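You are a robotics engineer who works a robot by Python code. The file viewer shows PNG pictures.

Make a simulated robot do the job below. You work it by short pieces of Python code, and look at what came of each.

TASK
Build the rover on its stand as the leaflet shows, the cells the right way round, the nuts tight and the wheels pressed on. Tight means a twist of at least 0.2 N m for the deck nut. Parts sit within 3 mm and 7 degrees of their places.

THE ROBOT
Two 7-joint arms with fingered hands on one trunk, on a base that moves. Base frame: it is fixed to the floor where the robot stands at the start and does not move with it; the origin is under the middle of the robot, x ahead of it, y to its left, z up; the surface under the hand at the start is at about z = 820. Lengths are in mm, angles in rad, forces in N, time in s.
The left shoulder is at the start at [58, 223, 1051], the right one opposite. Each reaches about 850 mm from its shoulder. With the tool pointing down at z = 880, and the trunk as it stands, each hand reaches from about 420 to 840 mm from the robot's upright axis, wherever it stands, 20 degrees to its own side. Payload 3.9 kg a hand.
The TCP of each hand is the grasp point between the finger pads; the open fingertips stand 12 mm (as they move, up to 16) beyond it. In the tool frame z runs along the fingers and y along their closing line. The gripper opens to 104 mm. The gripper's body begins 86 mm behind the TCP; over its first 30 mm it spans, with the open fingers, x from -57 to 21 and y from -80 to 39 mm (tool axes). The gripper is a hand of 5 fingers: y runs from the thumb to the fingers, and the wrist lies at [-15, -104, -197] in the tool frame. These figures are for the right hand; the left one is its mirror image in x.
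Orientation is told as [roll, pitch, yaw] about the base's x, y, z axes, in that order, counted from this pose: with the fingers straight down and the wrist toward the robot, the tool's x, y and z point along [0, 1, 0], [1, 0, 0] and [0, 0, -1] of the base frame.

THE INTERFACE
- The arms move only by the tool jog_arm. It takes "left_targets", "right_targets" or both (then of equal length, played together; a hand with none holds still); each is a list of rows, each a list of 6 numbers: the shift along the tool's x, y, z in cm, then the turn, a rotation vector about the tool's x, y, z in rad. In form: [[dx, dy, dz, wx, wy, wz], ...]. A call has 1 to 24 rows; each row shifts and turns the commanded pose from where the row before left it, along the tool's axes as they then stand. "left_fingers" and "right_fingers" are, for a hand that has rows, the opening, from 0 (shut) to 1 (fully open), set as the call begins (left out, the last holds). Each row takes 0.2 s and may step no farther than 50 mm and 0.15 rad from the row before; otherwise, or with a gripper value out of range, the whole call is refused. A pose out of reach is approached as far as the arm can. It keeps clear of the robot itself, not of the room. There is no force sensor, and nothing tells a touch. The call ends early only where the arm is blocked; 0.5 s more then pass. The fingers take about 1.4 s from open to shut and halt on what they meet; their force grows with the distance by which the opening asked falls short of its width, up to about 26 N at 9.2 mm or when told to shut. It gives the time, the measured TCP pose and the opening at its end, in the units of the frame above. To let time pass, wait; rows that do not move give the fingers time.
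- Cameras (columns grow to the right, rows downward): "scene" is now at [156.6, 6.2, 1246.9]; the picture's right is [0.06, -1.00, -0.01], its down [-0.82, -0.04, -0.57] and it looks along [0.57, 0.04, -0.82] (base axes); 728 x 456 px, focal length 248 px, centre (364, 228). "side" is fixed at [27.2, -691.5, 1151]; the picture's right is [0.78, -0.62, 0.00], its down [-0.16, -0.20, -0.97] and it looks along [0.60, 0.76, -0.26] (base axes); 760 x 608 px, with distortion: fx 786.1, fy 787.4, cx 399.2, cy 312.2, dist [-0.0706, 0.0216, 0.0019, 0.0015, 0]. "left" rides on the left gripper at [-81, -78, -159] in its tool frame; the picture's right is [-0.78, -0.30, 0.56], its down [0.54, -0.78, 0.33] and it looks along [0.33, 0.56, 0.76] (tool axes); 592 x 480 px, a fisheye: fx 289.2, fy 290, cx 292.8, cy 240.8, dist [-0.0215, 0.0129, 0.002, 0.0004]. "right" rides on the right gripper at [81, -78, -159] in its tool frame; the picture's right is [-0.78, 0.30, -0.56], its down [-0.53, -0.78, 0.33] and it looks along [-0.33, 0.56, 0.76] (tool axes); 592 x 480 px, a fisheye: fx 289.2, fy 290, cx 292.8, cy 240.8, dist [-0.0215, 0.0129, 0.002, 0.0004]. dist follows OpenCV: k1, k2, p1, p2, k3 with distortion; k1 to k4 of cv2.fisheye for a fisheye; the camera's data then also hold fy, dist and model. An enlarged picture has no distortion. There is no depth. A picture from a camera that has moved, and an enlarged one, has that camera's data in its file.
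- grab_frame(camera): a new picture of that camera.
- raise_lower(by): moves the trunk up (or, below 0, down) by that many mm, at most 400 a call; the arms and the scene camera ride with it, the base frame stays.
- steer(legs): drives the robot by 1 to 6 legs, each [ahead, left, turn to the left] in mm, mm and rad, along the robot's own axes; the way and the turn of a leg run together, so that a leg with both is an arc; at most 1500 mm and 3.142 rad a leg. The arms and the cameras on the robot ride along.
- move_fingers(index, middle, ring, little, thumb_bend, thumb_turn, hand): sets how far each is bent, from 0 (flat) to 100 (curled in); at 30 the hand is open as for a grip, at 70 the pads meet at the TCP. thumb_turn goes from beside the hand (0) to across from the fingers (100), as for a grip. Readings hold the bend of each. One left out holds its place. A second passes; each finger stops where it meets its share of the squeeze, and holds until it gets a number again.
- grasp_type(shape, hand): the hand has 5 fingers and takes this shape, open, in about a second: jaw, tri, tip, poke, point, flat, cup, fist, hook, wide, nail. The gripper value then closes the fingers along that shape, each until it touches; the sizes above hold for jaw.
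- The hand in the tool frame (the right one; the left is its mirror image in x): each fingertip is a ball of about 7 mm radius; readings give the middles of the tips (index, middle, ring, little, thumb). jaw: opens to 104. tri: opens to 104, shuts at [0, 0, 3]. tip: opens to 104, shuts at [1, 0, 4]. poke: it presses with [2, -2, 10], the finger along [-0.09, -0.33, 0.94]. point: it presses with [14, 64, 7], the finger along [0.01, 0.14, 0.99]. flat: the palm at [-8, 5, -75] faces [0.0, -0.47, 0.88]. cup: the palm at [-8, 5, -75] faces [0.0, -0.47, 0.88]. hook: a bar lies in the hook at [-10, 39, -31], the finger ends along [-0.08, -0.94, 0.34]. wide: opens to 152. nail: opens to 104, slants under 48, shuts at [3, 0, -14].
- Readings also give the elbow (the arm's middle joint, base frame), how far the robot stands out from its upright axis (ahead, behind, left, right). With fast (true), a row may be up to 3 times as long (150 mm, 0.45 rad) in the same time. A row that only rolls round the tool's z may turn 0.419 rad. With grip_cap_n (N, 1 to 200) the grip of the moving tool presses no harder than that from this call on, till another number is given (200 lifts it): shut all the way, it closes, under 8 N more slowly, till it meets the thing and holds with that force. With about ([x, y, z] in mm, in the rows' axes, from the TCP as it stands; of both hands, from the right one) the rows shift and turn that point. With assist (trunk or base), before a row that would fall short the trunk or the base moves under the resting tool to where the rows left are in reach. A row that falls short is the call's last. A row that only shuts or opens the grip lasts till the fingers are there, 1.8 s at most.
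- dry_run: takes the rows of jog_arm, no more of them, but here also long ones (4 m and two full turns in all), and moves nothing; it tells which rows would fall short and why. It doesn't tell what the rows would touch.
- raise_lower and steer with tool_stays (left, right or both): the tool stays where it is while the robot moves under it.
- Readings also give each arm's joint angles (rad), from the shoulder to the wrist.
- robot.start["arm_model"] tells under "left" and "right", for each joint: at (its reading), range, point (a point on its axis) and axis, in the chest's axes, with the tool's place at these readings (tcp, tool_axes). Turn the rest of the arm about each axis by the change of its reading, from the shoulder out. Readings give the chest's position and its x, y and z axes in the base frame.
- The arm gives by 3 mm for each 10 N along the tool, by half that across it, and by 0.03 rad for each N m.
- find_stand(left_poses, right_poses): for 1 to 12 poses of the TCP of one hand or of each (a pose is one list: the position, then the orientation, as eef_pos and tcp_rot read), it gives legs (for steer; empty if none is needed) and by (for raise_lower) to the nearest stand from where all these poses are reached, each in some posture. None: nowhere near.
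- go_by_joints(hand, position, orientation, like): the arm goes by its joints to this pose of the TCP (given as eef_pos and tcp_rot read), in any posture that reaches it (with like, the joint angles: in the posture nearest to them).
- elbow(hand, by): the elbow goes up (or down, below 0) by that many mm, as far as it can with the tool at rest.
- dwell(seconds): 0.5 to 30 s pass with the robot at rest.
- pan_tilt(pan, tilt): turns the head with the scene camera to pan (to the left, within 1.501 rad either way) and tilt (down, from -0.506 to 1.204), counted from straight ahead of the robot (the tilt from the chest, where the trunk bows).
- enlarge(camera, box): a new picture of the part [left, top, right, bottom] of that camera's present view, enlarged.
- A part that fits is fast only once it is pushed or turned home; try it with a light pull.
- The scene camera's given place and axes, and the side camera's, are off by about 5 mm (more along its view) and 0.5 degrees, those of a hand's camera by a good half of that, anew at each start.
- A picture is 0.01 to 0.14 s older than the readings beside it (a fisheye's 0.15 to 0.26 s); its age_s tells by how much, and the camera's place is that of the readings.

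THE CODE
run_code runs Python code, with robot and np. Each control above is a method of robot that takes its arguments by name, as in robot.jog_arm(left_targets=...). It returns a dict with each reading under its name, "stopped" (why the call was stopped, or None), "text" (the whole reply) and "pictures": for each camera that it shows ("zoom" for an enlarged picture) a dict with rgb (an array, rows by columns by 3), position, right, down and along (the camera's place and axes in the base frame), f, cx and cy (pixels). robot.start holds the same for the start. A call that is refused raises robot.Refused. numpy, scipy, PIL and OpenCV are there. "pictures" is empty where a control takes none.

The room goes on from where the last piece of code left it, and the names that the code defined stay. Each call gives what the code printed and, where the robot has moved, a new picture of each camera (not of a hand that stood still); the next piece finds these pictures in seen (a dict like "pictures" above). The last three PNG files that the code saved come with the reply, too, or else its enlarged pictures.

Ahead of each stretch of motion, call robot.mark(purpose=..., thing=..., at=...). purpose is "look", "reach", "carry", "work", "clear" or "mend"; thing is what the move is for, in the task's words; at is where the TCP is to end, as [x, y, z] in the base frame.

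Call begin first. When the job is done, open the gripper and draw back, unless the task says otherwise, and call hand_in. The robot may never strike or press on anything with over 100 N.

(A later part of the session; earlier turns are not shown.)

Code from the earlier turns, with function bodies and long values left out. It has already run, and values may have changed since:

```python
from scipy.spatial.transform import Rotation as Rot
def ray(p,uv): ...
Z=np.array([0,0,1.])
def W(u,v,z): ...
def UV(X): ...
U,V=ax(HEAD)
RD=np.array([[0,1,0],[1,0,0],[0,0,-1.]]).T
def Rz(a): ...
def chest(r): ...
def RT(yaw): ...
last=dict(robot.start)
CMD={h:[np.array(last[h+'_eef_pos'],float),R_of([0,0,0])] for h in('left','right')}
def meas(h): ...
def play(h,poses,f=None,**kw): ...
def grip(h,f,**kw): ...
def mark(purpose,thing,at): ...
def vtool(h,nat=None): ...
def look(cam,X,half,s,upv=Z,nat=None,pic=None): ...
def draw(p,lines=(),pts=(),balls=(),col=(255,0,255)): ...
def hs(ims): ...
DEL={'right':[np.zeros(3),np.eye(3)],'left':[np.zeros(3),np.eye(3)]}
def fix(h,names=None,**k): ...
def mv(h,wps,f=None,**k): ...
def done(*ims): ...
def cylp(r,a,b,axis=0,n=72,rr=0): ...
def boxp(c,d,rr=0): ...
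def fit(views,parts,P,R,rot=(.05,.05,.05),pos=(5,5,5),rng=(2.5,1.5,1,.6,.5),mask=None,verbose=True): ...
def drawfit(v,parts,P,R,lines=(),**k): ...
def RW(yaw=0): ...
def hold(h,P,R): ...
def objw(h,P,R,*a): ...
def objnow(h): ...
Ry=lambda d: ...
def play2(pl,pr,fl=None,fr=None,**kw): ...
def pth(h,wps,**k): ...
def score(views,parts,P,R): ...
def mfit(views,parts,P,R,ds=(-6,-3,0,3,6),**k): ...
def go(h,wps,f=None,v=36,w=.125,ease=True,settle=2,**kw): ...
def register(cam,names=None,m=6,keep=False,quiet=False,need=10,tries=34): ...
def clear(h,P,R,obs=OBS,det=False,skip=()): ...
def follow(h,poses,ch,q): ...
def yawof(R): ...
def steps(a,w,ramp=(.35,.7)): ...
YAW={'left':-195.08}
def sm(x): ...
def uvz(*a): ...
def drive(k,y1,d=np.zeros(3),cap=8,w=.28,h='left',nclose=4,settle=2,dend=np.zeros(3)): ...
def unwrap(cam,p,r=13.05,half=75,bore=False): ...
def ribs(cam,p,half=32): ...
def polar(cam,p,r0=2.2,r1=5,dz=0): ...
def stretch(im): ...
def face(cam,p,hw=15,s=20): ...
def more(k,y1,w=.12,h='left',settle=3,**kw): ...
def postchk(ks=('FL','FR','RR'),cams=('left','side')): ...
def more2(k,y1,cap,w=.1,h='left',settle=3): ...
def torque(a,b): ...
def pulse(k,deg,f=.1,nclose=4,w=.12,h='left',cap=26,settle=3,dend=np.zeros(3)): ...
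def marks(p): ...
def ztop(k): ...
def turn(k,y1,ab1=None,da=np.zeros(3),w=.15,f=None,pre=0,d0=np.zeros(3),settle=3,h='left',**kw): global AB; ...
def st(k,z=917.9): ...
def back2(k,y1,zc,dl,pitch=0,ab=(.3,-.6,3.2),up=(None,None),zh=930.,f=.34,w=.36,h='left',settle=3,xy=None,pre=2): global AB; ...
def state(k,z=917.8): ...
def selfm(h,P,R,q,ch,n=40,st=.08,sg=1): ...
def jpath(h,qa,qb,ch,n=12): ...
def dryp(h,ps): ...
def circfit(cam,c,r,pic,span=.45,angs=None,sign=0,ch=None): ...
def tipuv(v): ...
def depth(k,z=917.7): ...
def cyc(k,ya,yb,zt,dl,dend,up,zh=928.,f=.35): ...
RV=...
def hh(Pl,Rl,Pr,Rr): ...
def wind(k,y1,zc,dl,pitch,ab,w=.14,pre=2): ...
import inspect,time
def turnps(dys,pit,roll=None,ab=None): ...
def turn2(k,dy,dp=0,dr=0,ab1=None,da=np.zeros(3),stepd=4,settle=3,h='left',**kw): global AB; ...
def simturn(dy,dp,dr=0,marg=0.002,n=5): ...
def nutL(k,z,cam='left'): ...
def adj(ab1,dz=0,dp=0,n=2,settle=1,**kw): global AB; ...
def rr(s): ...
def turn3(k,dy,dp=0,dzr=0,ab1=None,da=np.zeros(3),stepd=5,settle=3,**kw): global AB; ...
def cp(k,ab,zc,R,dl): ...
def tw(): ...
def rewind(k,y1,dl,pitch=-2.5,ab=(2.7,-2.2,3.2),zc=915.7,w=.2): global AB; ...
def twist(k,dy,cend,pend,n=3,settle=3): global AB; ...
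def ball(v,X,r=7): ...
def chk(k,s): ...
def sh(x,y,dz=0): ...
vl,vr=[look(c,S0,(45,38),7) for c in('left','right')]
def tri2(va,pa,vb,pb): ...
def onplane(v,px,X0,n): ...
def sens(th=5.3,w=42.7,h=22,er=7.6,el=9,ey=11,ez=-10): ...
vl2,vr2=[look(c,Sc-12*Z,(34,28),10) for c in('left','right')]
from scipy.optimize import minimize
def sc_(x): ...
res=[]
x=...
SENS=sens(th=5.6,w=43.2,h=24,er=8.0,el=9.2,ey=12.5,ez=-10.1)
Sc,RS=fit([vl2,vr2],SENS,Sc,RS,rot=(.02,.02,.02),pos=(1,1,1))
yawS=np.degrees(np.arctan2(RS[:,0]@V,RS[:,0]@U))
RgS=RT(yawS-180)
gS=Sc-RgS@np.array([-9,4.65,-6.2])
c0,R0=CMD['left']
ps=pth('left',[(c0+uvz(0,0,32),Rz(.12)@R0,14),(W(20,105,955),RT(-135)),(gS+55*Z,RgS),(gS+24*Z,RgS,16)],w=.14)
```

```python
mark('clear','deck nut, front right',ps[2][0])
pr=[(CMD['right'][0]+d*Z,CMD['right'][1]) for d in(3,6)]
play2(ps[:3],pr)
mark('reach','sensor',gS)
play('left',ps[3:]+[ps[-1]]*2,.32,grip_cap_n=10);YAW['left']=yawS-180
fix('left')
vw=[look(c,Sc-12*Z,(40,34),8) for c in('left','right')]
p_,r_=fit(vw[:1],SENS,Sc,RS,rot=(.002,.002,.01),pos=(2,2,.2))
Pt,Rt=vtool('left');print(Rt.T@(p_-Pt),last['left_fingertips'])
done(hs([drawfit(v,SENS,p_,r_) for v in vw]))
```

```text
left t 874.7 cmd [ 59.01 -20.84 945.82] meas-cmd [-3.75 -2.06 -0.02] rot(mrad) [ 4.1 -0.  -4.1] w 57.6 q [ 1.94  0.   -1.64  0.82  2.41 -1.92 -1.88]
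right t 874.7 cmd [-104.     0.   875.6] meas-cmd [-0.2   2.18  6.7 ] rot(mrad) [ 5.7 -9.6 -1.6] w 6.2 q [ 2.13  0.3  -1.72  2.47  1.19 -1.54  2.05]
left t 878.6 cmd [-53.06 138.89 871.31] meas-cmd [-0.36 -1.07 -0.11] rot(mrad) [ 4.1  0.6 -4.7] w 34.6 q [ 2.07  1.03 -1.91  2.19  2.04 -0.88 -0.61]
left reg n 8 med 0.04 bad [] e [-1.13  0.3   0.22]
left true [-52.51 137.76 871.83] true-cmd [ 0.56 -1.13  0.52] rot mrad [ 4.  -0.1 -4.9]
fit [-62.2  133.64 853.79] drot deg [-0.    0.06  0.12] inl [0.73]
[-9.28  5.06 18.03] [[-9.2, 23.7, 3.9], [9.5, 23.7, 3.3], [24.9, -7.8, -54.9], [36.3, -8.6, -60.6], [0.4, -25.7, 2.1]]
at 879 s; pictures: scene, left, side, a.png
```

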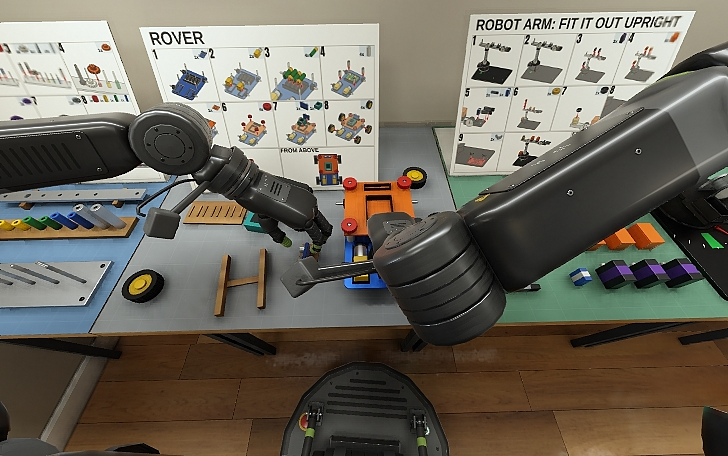

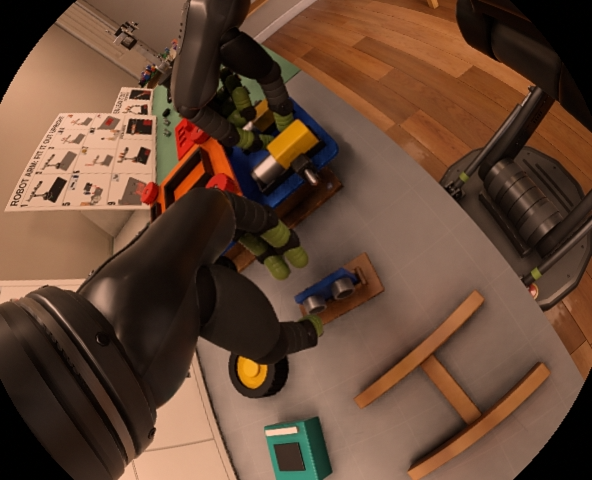

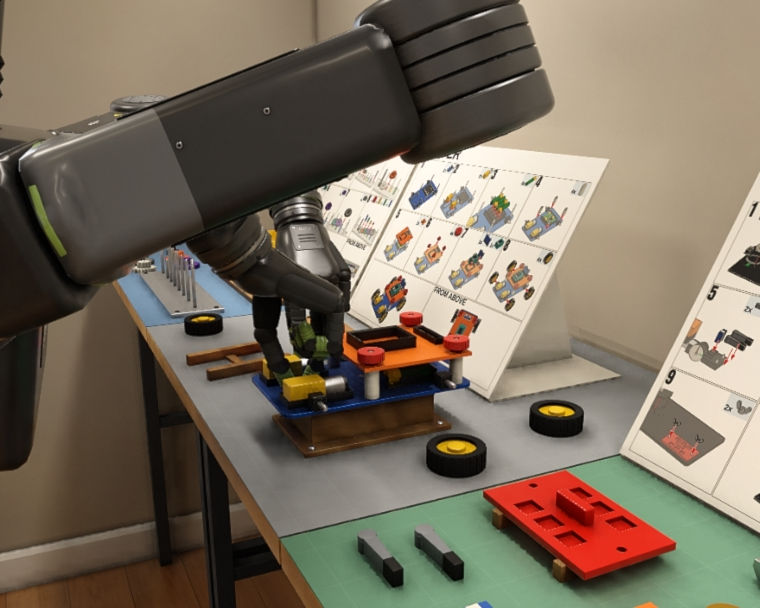

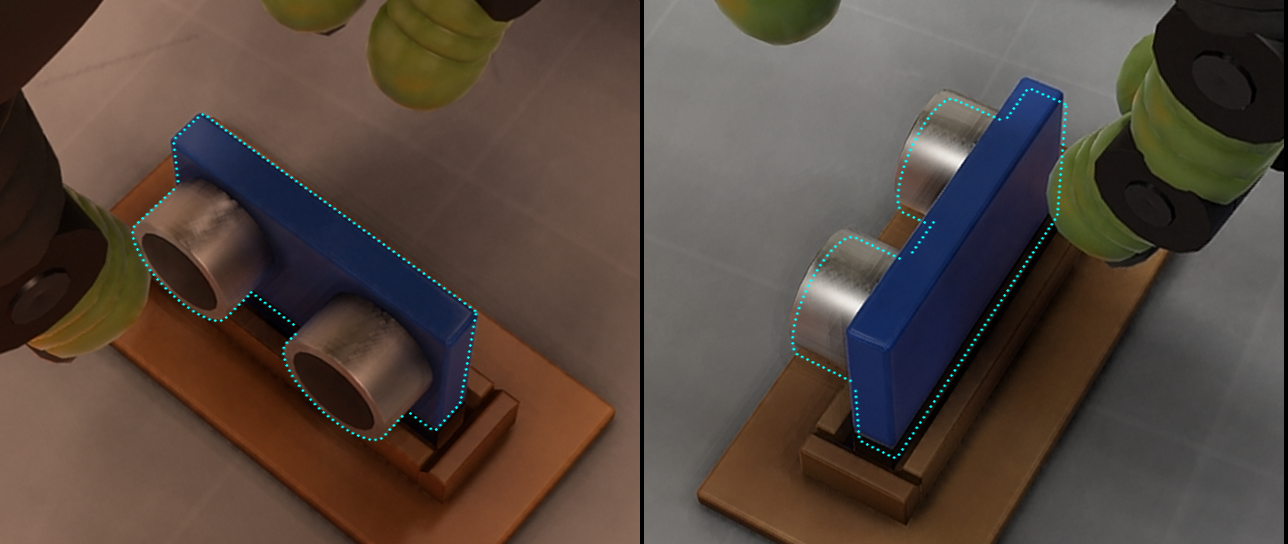

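```python
Sc=p_.copy();gS=Sc-RgS@np.array([-9.5,4.9,-6.2])
mv('left',[(gS+8*Z,RgS,10),(gS,RgS,5)],settle=1)
grip('left',0,grip_cap_n=12);print(last['left_fingertips'])
fix('left');register('right',quiet=True)
vw=[look(c,Sc-12*Z,(40,34),8) for c in('left','right')]
p_,r_=fit(vw,SENS,Sc,RS,rot=(.03,.03,.03),pos=(2,2,1));hold('left',p_,r_)
done(hs([drawfit(v,SENS,p_,r_) for v in vw]))
```

```text
left t 880.3 cmd [-52.87 138.83 847.07] meas-cmd [-1.66 -0.13 -1.27] rot(mrad) [-3.9  1.6 -9.6] w 34.6 q [ 2.07  1.03 -1.97  2.19  2.01 -0.81 -0.63]
left t 881.9 cmd [-52.87 138.83 847.07] meas-cmd [-1.78 -0.05 -1.17] rot(mrad) [-3.9  1.6 -9.6] w 12.6 q [ 2.07  1.03 -1.97  2.19  2.01 -0.81 -0.63]
[[-8.4, 11.3, 4.3], [8.1, 11.7, 2.6], [25.1, -6.8, -57.1], [35.8, -7.9, -63.1], [-0.4, -14.0, 2.2]]
left reg n 7 med 0.03 bad [] e [-2.58  1.09  0.97]
left true [-52.9  138.19 846.79] true-cmd [-0.03 -0.64 -0.28] rot mrad [-3.1  0.6 -9.3]
fit [-63.29 132.97 852.92] drot deg [-3.1  -5.16 -2.72] inl [0.3, 0.25]
in tool [-9.87  6.18 -6.08]
at 882 s; pictures: scene, left, side, a.png
```

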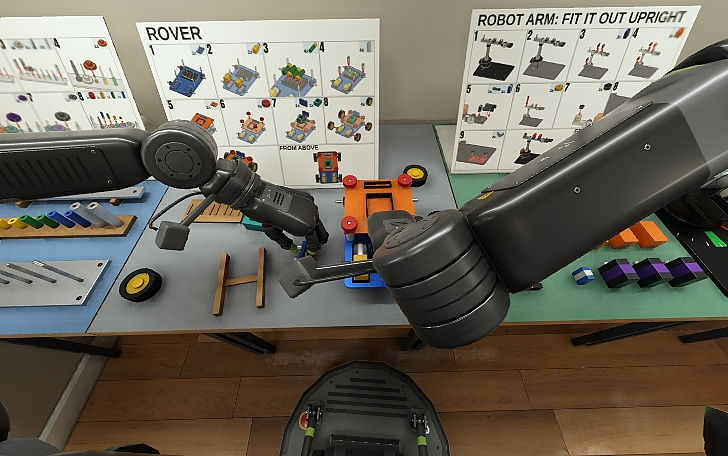

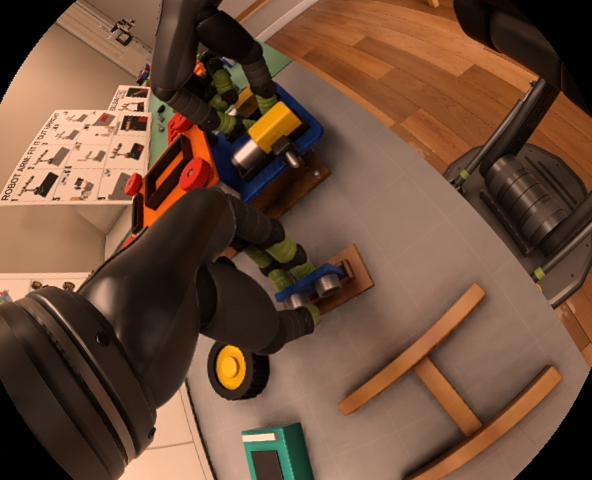

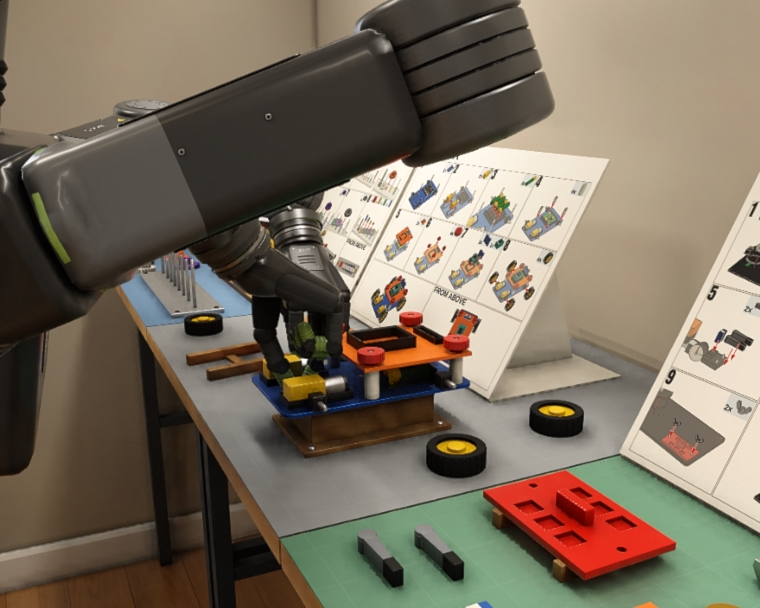

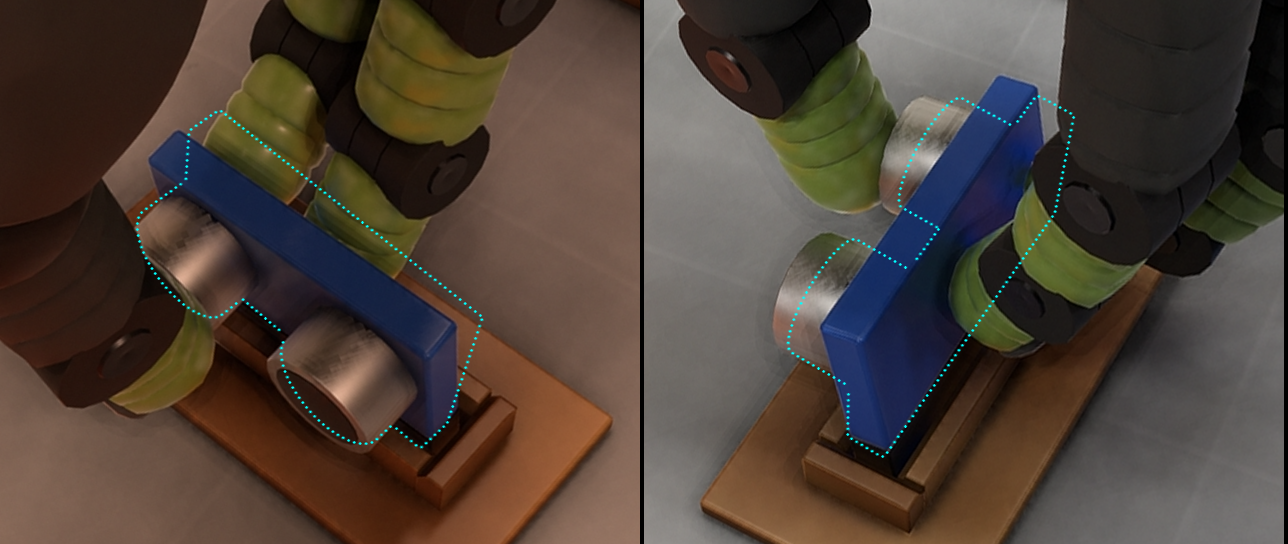

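```python
import inspect
vw=[look(c,Sc-12*Z,(40,34),8) for c in('left','right')]
best=[]
for t in(0,3,6,9):
    Rr=RS@Ry(np.radians(t)); P0=Sc-RS[:,2]*27+Rr[:,2]*27
    for d in(-1,0,1):
        p_,r_=fit(vw,SENS,P0+d*RS[:,0],Rr,rot=(.03,.03,.03),pos=(2,2,1),verbose=False)
        best.append((score(vw,SENS,p_,r_),t,d,p_,r_))
best.sort(key=lambda b:-b[0])
for b in best[:5]: print(round(b[0],1),b[1],b[2],UV(b[3]),np.degrees(Rot.from_matrix(RS.T@b[4]).as_rotvec()))
p_,r_=fit(vw,SENS,best[0][3],best[0][4],rng=(.6,.5))
done(hs([drawfit(v,SENS,p_,r_) for v in vw]),hs([v['rgb'] for v in vw]))
```

```text
30.3 9 1 [-61.76 137.81 853.83] [-0.03  6.82 -0.43]
30.3 6 1 [-61.76 137.81 853.83] [-0.03  6.82 -0.43]
30.3 3 1 [-61.76 137.81 853.83] [-0.03  6.81 -0.43]
30.3 0 1 [-61.76 137.81 853.83] [-0.03  6.81 -0.43]
15.6 3 -1 [-62.18 130.92 850.21] [-2.27 -3.84 -1.56]
fit [-61.8  137.92 853.97] drot deg [-0.08  0.55 -0.02] inl [0.7, 0.63]
at 882 s; pictures: a.png, b.png
```

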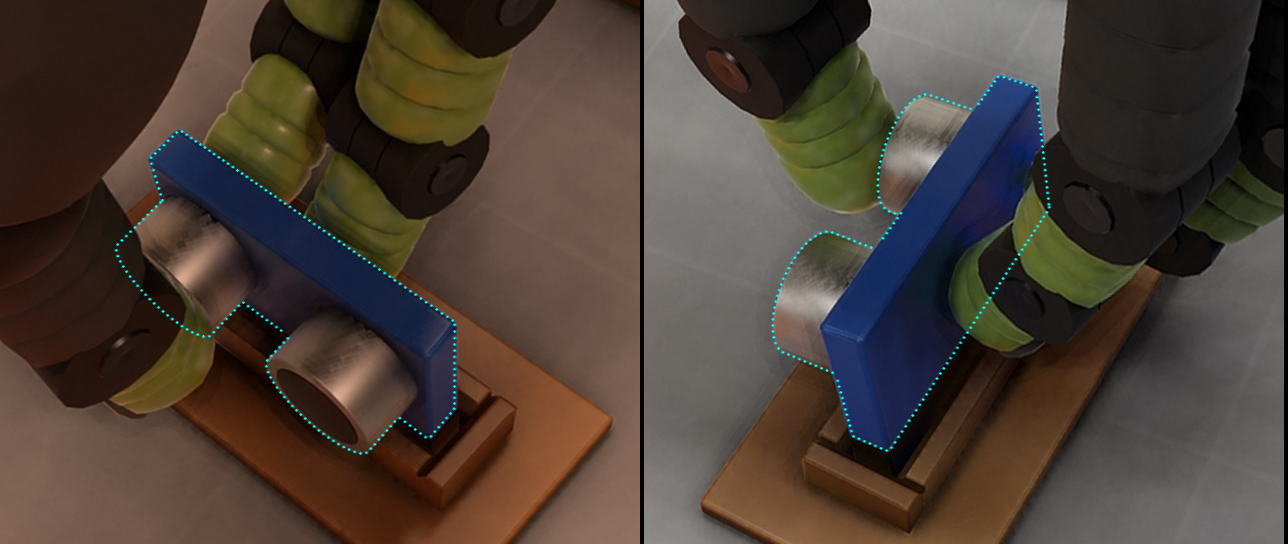

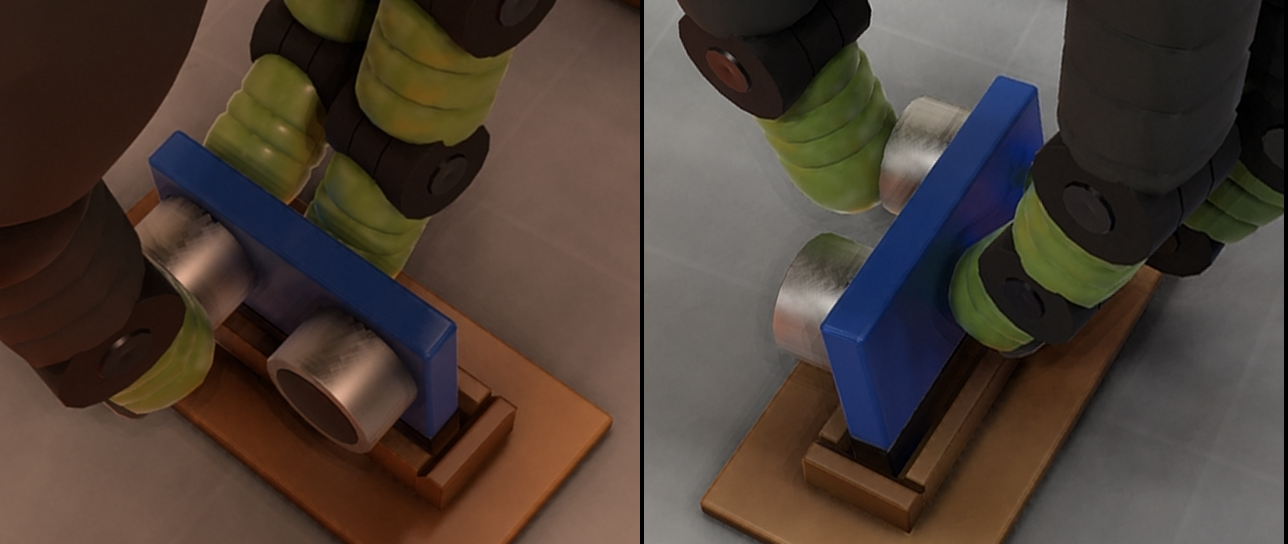

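```python
hold('left',p_,r_);Sc2,RS2=p_.copy(),r_.copy()
c0,R0=CMD['left'];ax=(r_[:,2]+Z)/np.linalg.norm(r_[:,2]+Z)
mark('carry','sensor',W(42,9,950))
go('left',[(c0+12*ax,R0,4),(c0+12*ax+uvz(0,0,48),R0,16)])
fix('left');register('right',quiet=True)
p0,r0=objnow('left')
vw=[look(c,p0-14*Z,(40,34),8) for c in('left','right')]
p_,r_=mfit(vw,SENS,p0,r0,ds=(-2,0,2),rot=(.05,.05,.05));print(last['left_fingertips'])
print(np.degrees(Rot.from_matrix(RS.T@r_).as_rotvec()))
done(hs([drawfit(v,SENS,p_,r_) for v in vw]))
```

```text
in tool [-8.83  1.12 -7.17]
left t 884.2 cmd [-52.84 139.53 907.05] meas-cmd [-2.48 -1.    0.05] rot(mrad) [-3.9  1.6 -9.6] w 10.9 q [ 2.16  1.04 -1.86  2.18  2.13 -0.95 -0.6 ]
left reg n 9 med 0.03 bad [] e [-1.79 -0.    1.75]
left true [-54.27 139.03 907.46] true-cmd [-1.44 -0.5   0.42] rot mrad [-2.8 -0.2 -9.1]
fit [-63.16 136.83 915.79] drot deg [0.01 0.   0.  ] inl [0.66, 0.45]
[[-8.4, 11.3, 4.3], [8.5, 11.1, 3.8], [25.5, -4.7, -64.6], [37.2, -5.0, -70.9], [-0.4, -14.0, 2.2]]
[2.19 3.69 1.16]
at 884 s; pictures: scene, right, left, side, a.png
```

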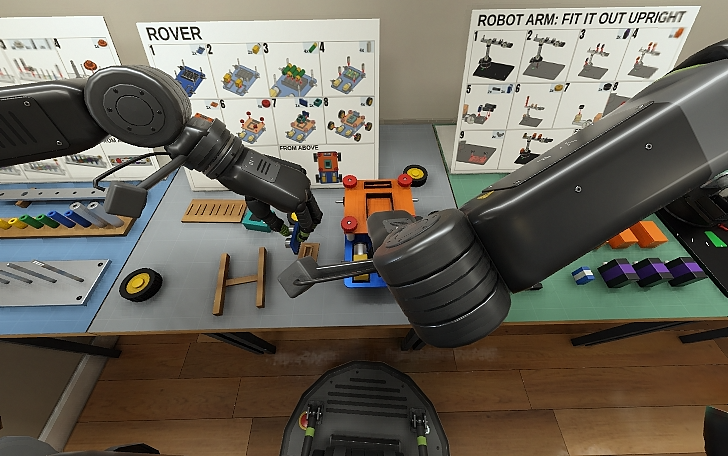

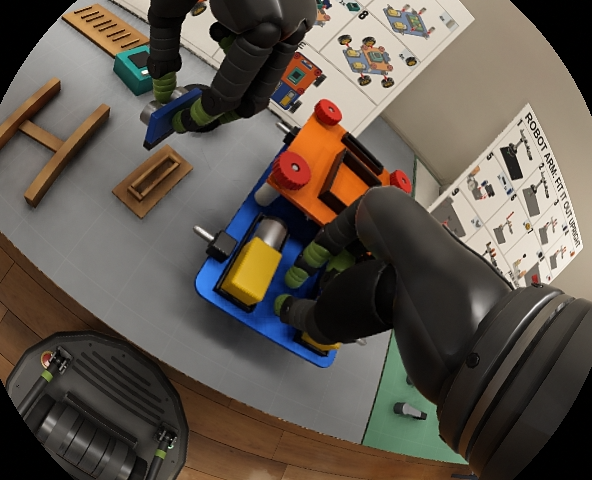

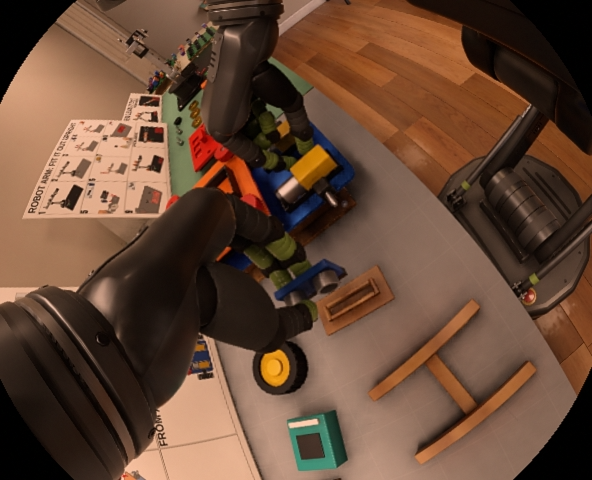

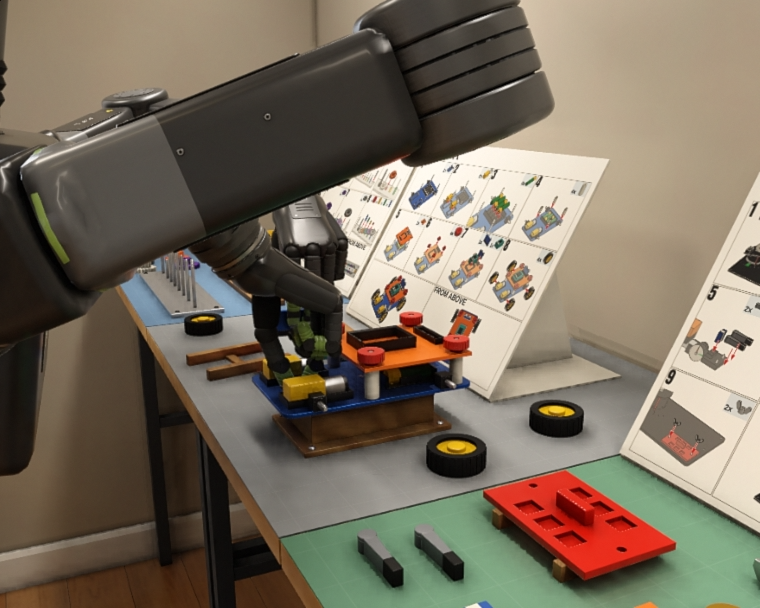

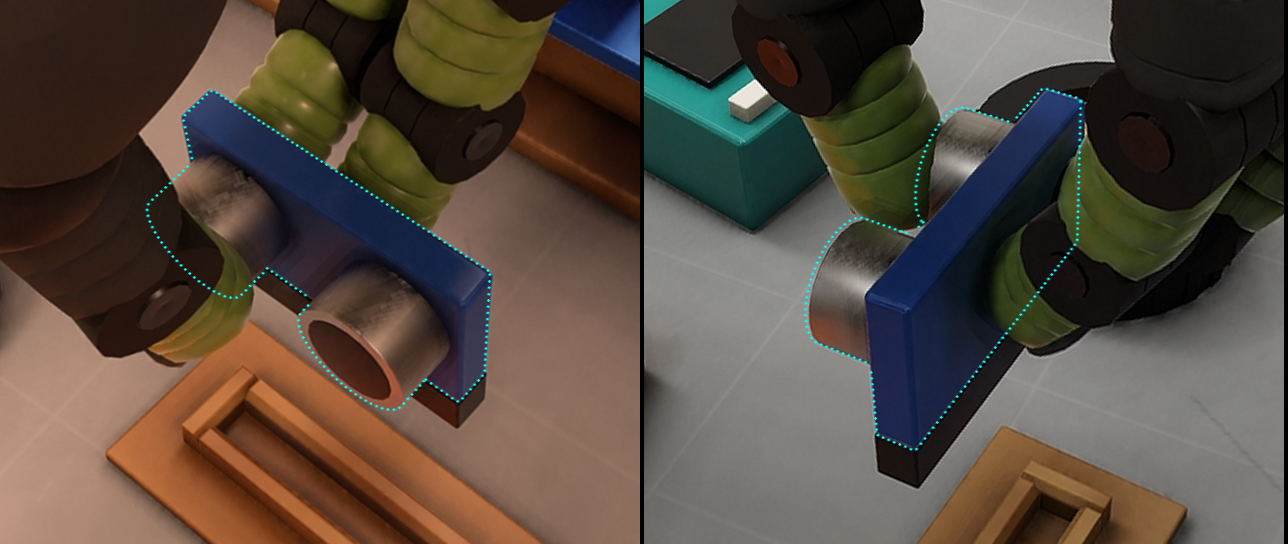

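```python
res=[]
for H in(29,30,31):
  for th in(5.2,5.6,6):
    M=sens(th=th,w=43.2,h=H,er=8.0,el=9.2,ey=12.5,ez=-10.1)
    for t in(-2,2):
        a,b=fit(vw,M,p_,r_@Ry(np.radians(t)),verbose=False);res.append((score(vw,M,a,b),H,th,a,b))
res.sort(key=lambda b:-b[0])
for b in res[:5]: print(round(b[0],1),b[1],b[2],UV(b[3]),np.degrees(Rot.from_matrix(RS.T@b[4]).as_rotvec()))
SENS=sens(th=res[0][2],w=43.2,h=res[0][1],er=8.0,el=9.2,ey=12.5,ez=-10.1)
p_,r_=fit(vw,SENS,res[0][3],res[0][4],rng=(.6,.5));hold('left',p_,r_)
register('scene');register('side')
sl=[look(c,W(42.5,0,908),(36,26),9) for c in('right','scene','side')]
def rect(u0,u1,v0,v1,z): return np.array([W(u0,v0,z),W(u1,v0,z),W(u1,v1,z),W(u0,v1,z),W(u0,v0,z)])
done(hs([drawfit(v,SENS,p_,r_) for v in vw]),hs([draw(v,[rect(36.7,48.3,-25,25,912)]) for v in sl]))
```

```text
29.9 31 5.6 [-63.07 136.64 915.53] [2.45 3.22 0.99]
29.9 31 5.6 [-63.07 136.64 915.53] [2.45 3.22 0.99]
29.8 31 5.2 [-63.22 136.54 915.69] [2.13 3.36 1.24]
29.8 31 5.2 [-63.22 136.54 915.69] [2.13 3.36 1.24]
27.7 30 6 [-62.72 136.51 915.  ] [2.   2.99 1.16]
fit [-63.08 136.65 915.54] drot deg [-0.01  0.01  0.01] inl [0.58, 0.47]
in tool [-8.55  3.22 -8.07]
scene reg n 10 med 0.06 bad [] e [0.12 0.27 0.39]
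side reg n 10 med 0.04 bad [] e [ 0.57 -0.33  0.18]
at 884 s; pictures: a.png, b.png
```

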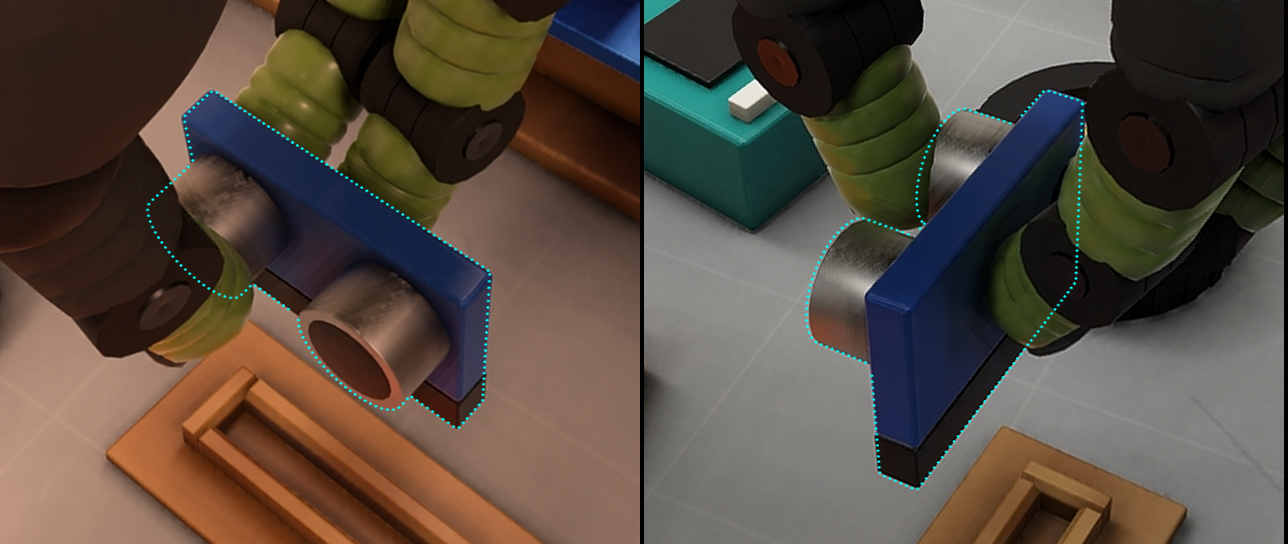

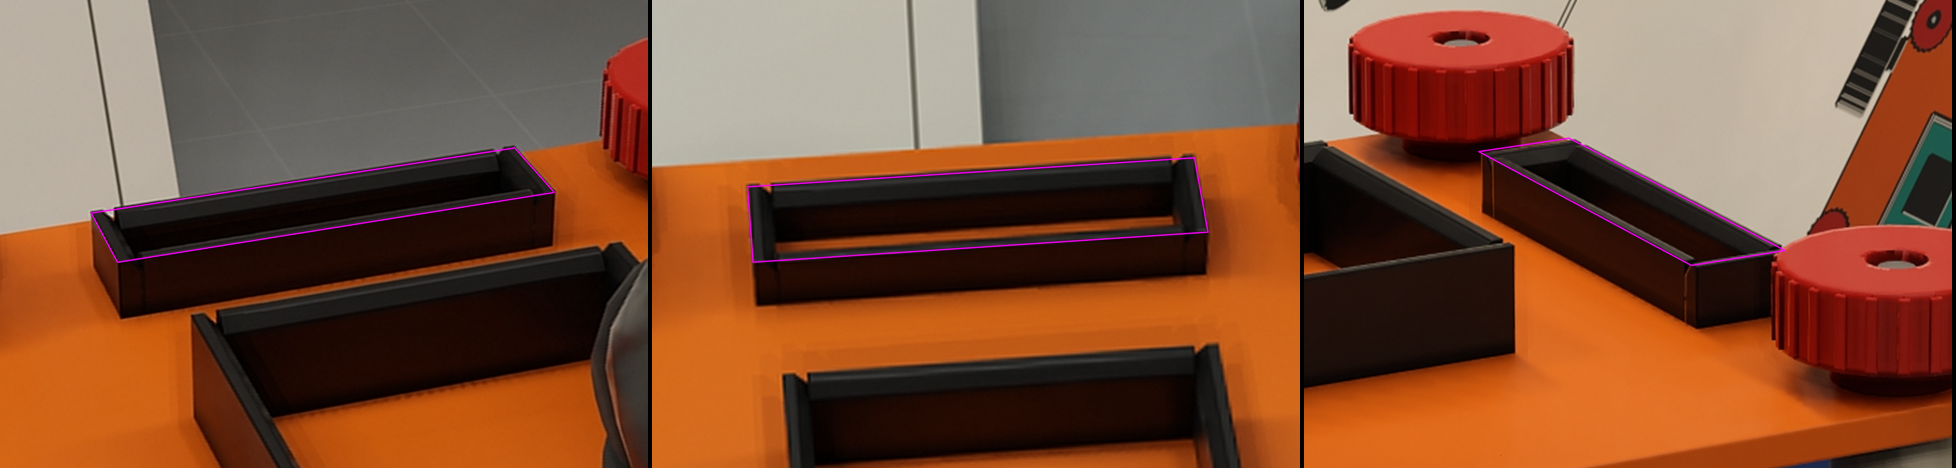

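```python
SLOT=[boxp((0,0,-3.5),(11.6,50,7))]
ps_,rs_=fit(sl,SLOT,W(42.5,0,912),RW(0),rot=(.003,.003,.02),pos=(2,2,.3));print(yawof(rs_@RD))
yawD=np.degrees(np.arctan2(rs_[:,0]@V,rs_[:,0]@U));print(yawD)
Sl=W(*UV(ps_)[:2],936);RSl=RW(yawD)
Pg,Rg=objw('left',Sl,RSl);print(UV(Pg),yawof(Rg),Rg[:,2]@U,Rg[:,2]@V)
c0,R0=CMD['left']
ps=pth('left',[(W(-40,125,965),Rz(-.3)@R0),(W(20,50,975),Rz(.35)@Rg),objw('left',Sl+30*Z,RSl,24),objw('left',Sl+13*Z,RSl,10)],w=.14)
print(len(ps),dryp('left',ps))
for (p,R),f in zip(ps,follow('left',ps,chest(last),np.array(last['left_joint angles']))): print(UV(p).round(0),round(yawof(R)),hh(p,R,*meas('right')),clear('left',p,R,skip=('table',)),clear('left',p,R,obs=RV),round(f[1],2),f[2].round(2))
print(hh(Pg,Rg,*meas('right')),clear('left',Pg,Rg,obs=RV),clear('left',Pg,Rg,skip=('table',)))
print([j['range'] for j in robot.start['arm_model']['left']['joints']] if 'joints' in robot.start['arm_model']['left'] else robot.start['arm_model']['left'].keys())
done()
```

```text
fit [ 42.43  -0.04 912.17] drot deg [-0.06 -0.28  0.16] inl [0.99, 0.8, 0.69]
0.16189494844494678
0.16189494844494678
[ 45.79  -8.97 928.41] 178.9445386569053 0.03784056883108492 -0.04069891820128782
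15 every row is in reach
[-51. 138. 915.] -97 (np.float64(76.4), 'index', 'index') 165.7 36.7 0.37 [ 2.11  1.03 -1.78  2.14  2.15 -1.01 -0.62]
[-45. 132. 939.] -104 (np.float64(72.6), 'index2', 'palm') 174.9 41.6 0.46 [ 2.07  0.97 -1.67  2.06  2.23 -1.13 -0.73]
[-38. 124. 958.] -111 (np.float64(71.9), 'index2', 'palm') 180.8 46.5 0.56 [ 2.03  0.9  -1.59  1.96  2.29 -1.25 -0.84]
[-29. 114. 966.] -119 (np.float64(68.0), 'index2', 'palm') 175.2 46.3 0.55 [ 1.99  0.82 -1.52  1.86  2.31 -1.34 -0.94]
[-20. 102. 968.] -127 (np.float64(63.6), 'index2', 'palm') 165.7 42.4 0.55 [ 1.95  0.74 -1.47  1.78  2.32 -1.43 -1.05]
[-11.  91. 969.] -134 (np.float64(61.0), 'index2', 'palm') 156.4 41.2 0.48 [ 1.91  0.65 -1.43  1.68  2.31 -1.52 -1.15]
[ -2.  79. 971.] -142 (np.float64(60.2), 'index2', 'index') 147.6 42.9 0.39 [ 1.89  0.57 -1.41  1.59  2.31 -1.61 -1.26]
[  8.  68. 972.] -149 (np.float64(60.6), 'index2', 'index') 138.9 46.3 0.3 [ 1.88  0.48 -1.39  1.49  2.3  -1.7  -1.37]
[ 17.  55. 973.] -157 (np.float64(62.7), 'index3', 'index') 130.4 44.8 0.22 [ 1.88  0.39 -1.39  1.39  2.29 -1.79 -1.49]
[ 26.  40. 971.] -164 (np.float64(64.7), 'index3', 'index') 120.7 42.3 0.15 [ 1.89  0.3  -1.4   1.28  2.27 -1.86 -1.62]
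[ 35.  20. 966.] -171 (np.float64(68.1), 'index2', 'palm') 109.2 36.3 0.08 [ 1.89  0.2  -1.42  1.16  2.25 -1.92 -1.75]
[ 43.   2. 960.] -178 (np.float64(71.7), 'index2', 'palm') 98.8 30.6 0.05 [ 1.93  0.1  -1.52  1.03  2.29 -1.96 -1.93]
[ 47.  -7. 952.] 179 (np.float64(73.3), 'index2', 'palm') 91.7 23.7 0.05 [ 1.95  0.05 -1.59  0.96  2.31 -1.96 -2.01]
[ 47.  -8. 944.] 179 (np.float64(71.8), 'index2', 'curl') 87.2 16.1 0.06 [ 1.93  0.05 -1.58  0.97  2.29 -1.95 -2.01]
[ 47.  -8. 941.] 179 (np.float64(71.3), 'index2', 'curl') 85.7 13.4 0.06 [ 1.92  0.05 -1.57  0.97  2.28 -1.95 -2.01]
(np.float64(68.8), 'index', 'curl') 2.7 80.9
dict_keys(['at', 'range', 'point', 'axis', 'slides', 'tcp', 'tool_axes'])
at 884 s; pictures: scene, side, a.png
```

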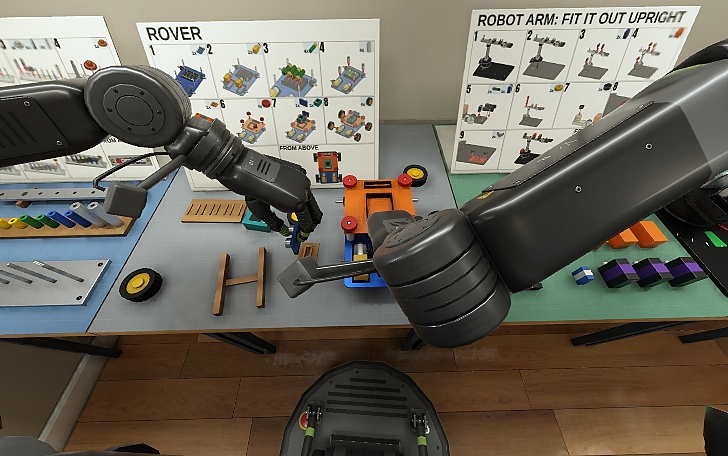

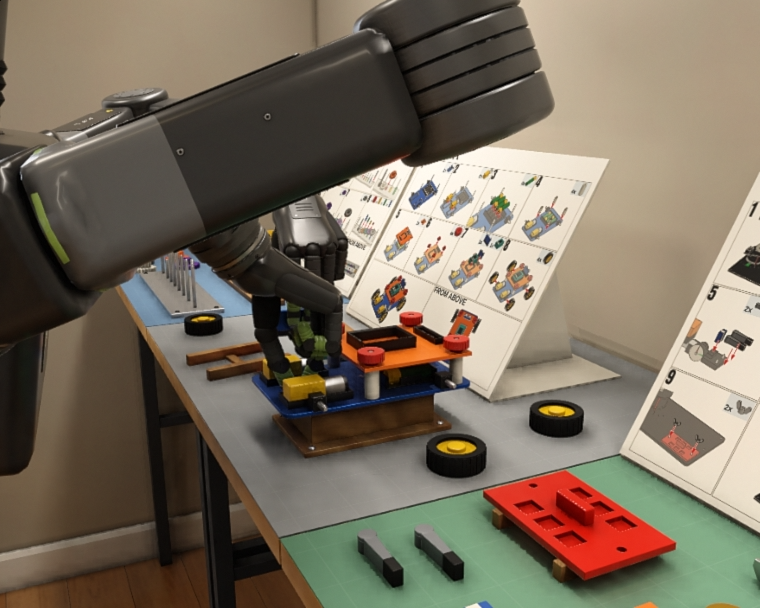

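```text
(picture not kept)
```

```python
mark('carry','sensor',Pg)
play('left',ps+[ps[-1]]*2);YAW['left']=-181
fix('left');register('right',quiet=True);register('side',quiet=True);register('scene',quiet=True)
p0,r0=objnow('left')
vw=[look(c,p0-22*Z,(40,36),7) for c in('left','right','side')]
p_,r_=mfit(vw,SENS,p0,r0,ds=(-2,0,2),rot=(.05,.05,.05));print(last['left_fingertips'])
print(np.degrees(Rot.from_matrix(RSl.T@r_).as_rotvec()),'foot',UV(p_-31*r_[:,2]))
done(hs([drawfit(v,SENS,p_,r_,[rect(36.6,48.2,-25,25,912)]) for v in vw]))
```

```text
left t 888.7 cmd [ 47.23  -8.47 941.  ] meas-cmd [-1.72 -0.98  0.3 ] rot(mrad) [ 0.2 -3.6 -8.9] w 10.9 q [ 1.96  0.05 -1.64  0.99  2.33 -1.92 -2.04]
left reg n 10 med 0.06 bad [] e [-0.65  3.58  0.9 ]
left true [ 47.33 -10.67 943.06] true-cmd [ 0.11 -2.2   2.06] rot mrad [-0.2 -3.6 -7. ]
fit [ 44.01  -1.6  950.83] drot deg [-0.   -0.01  0.01] inl [0.71, 0.46, 0.37]
[[-8.4, 11.3, 4.3], [8.9, 10.2, 4.2], [25.5, -4.7, -64.6], [37.2, -5.0, -70.9], [-0.5, -14.1, 3.2]]
[-0.39 -0.06  1.51] foot [ 44.04  -1.81 919.83]
at 889 s; pictures: scene, left, side, a.png
```

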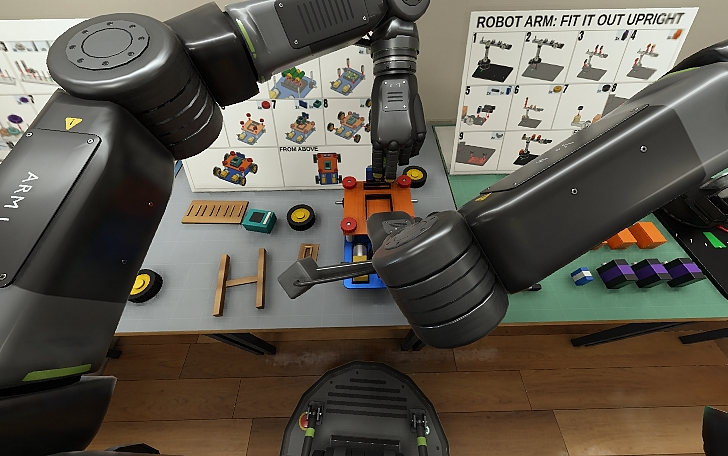

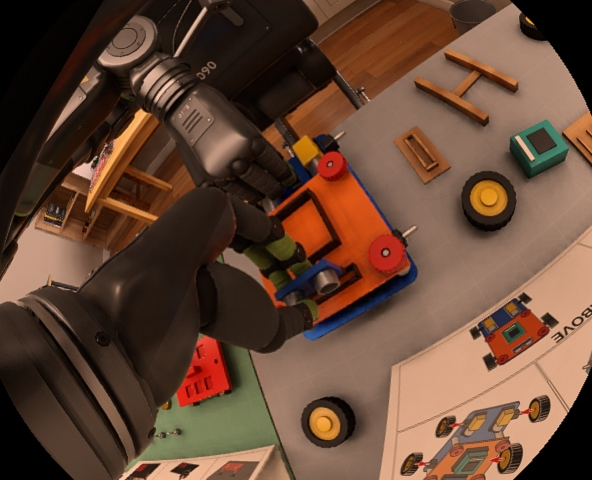

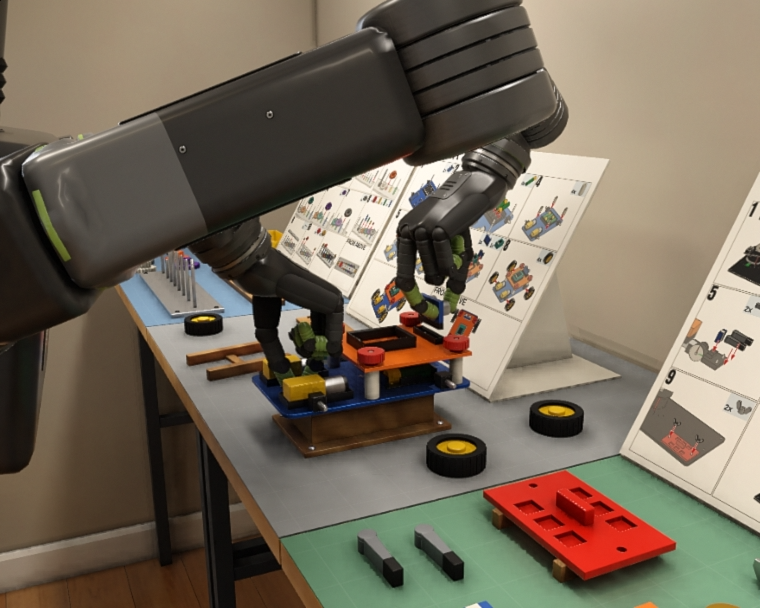

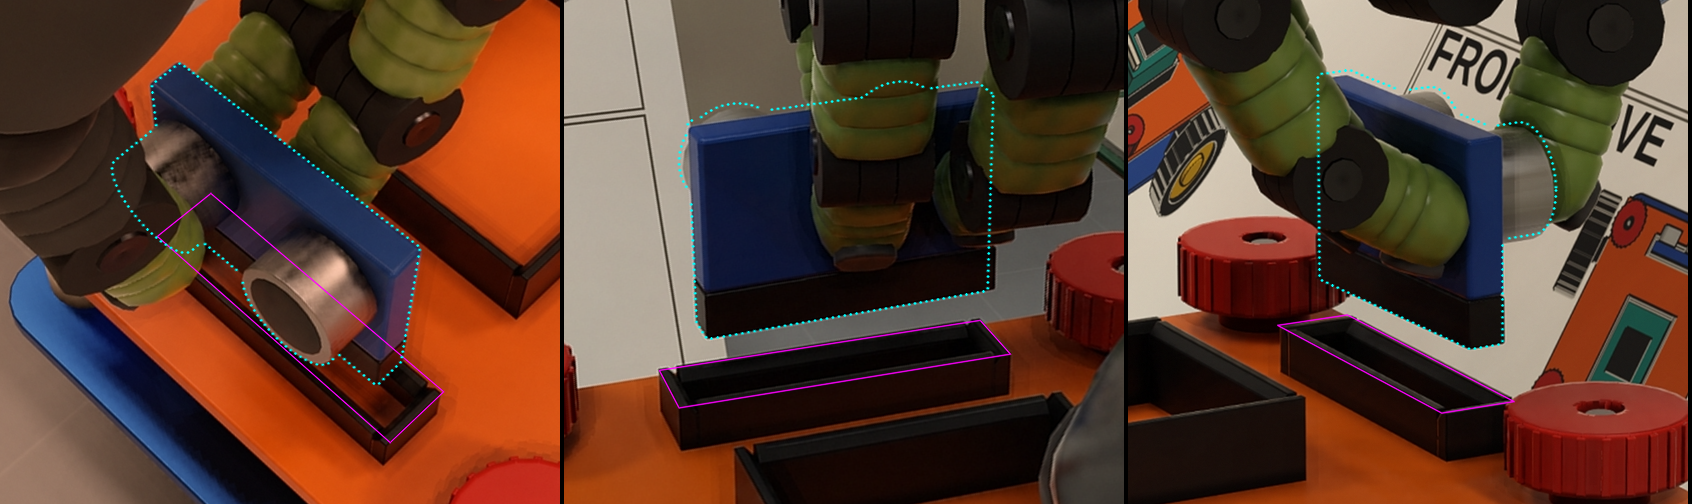

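```python
p_=p_+uvz(0,-.3,0);hold('left',p_,r_)
mv('left',[objw('left',Sl+7.5*Z,RSl,3)])
def sfit(cams=('left','right','side'),s=7):
    fix('left')
    for c in cams[1:]: register(c,quiet=True)
    p0,r0=objnow('left')
    vw=[look(c,p0-20*Z,(40,32),s) for c in cams]
    p,r=mfit(vw,SENS,p0,r0,ds=(-1,0,1),rot=(.05,.05,.05));print(last['left_fingertips'])
    print(np.degrees(Rot.from_matrix(RSl.T@r).as_rotvec()),'foot',UV(p-31*r[:,2]),'pred',UV(p0-31*r0[:,2]))
    return p,r,vw
p_,r_,vw=sfit()
done(hs([drawfit(v,SENS,p_,r_,[rect(36.6,48.2,-25,25,912)]) for v in vw]))
```

```text
in tool [-8.41  3.14 -8.23]
left t 890.2 cmd [ 45.41  -6.64 933.6 ] meas-cmd [-3.3 -1.8 -1. ] rot(mrad) [ 1.4 -2.9 -6.3] w 10.9 q [ 1.94  0.05 -1.64  1.    2.32 -1.92 -2.05]
left reg n 10 med 0.07 bad [] e [ 0.22  1.03 -0.64]
left true [ 44.22  -9.12 934.67] true-cmd [-1.19 -2.48  1.07] rot mrad [ 1.3 -3.1 -5.1]
fit [ 40.85  -0.39 941.94] drot deg [-0.  0.  0.] inl [0.55, 0.33, 0.64]
[[-8.4, 11.3, 4.3], [8.9, 10.2, 4.2], [25.5, -4.7, -64.6], [37.2, -5.0, -70.9], [-0.5, -14.1, 3.2]]
[-0.02 -0.27  0.1 ] foot [ 41.    -0.4  910.94] pred [ 41.1   -0.29 911.53]
at 890 s; pictures: scene, left, side, a.png
```

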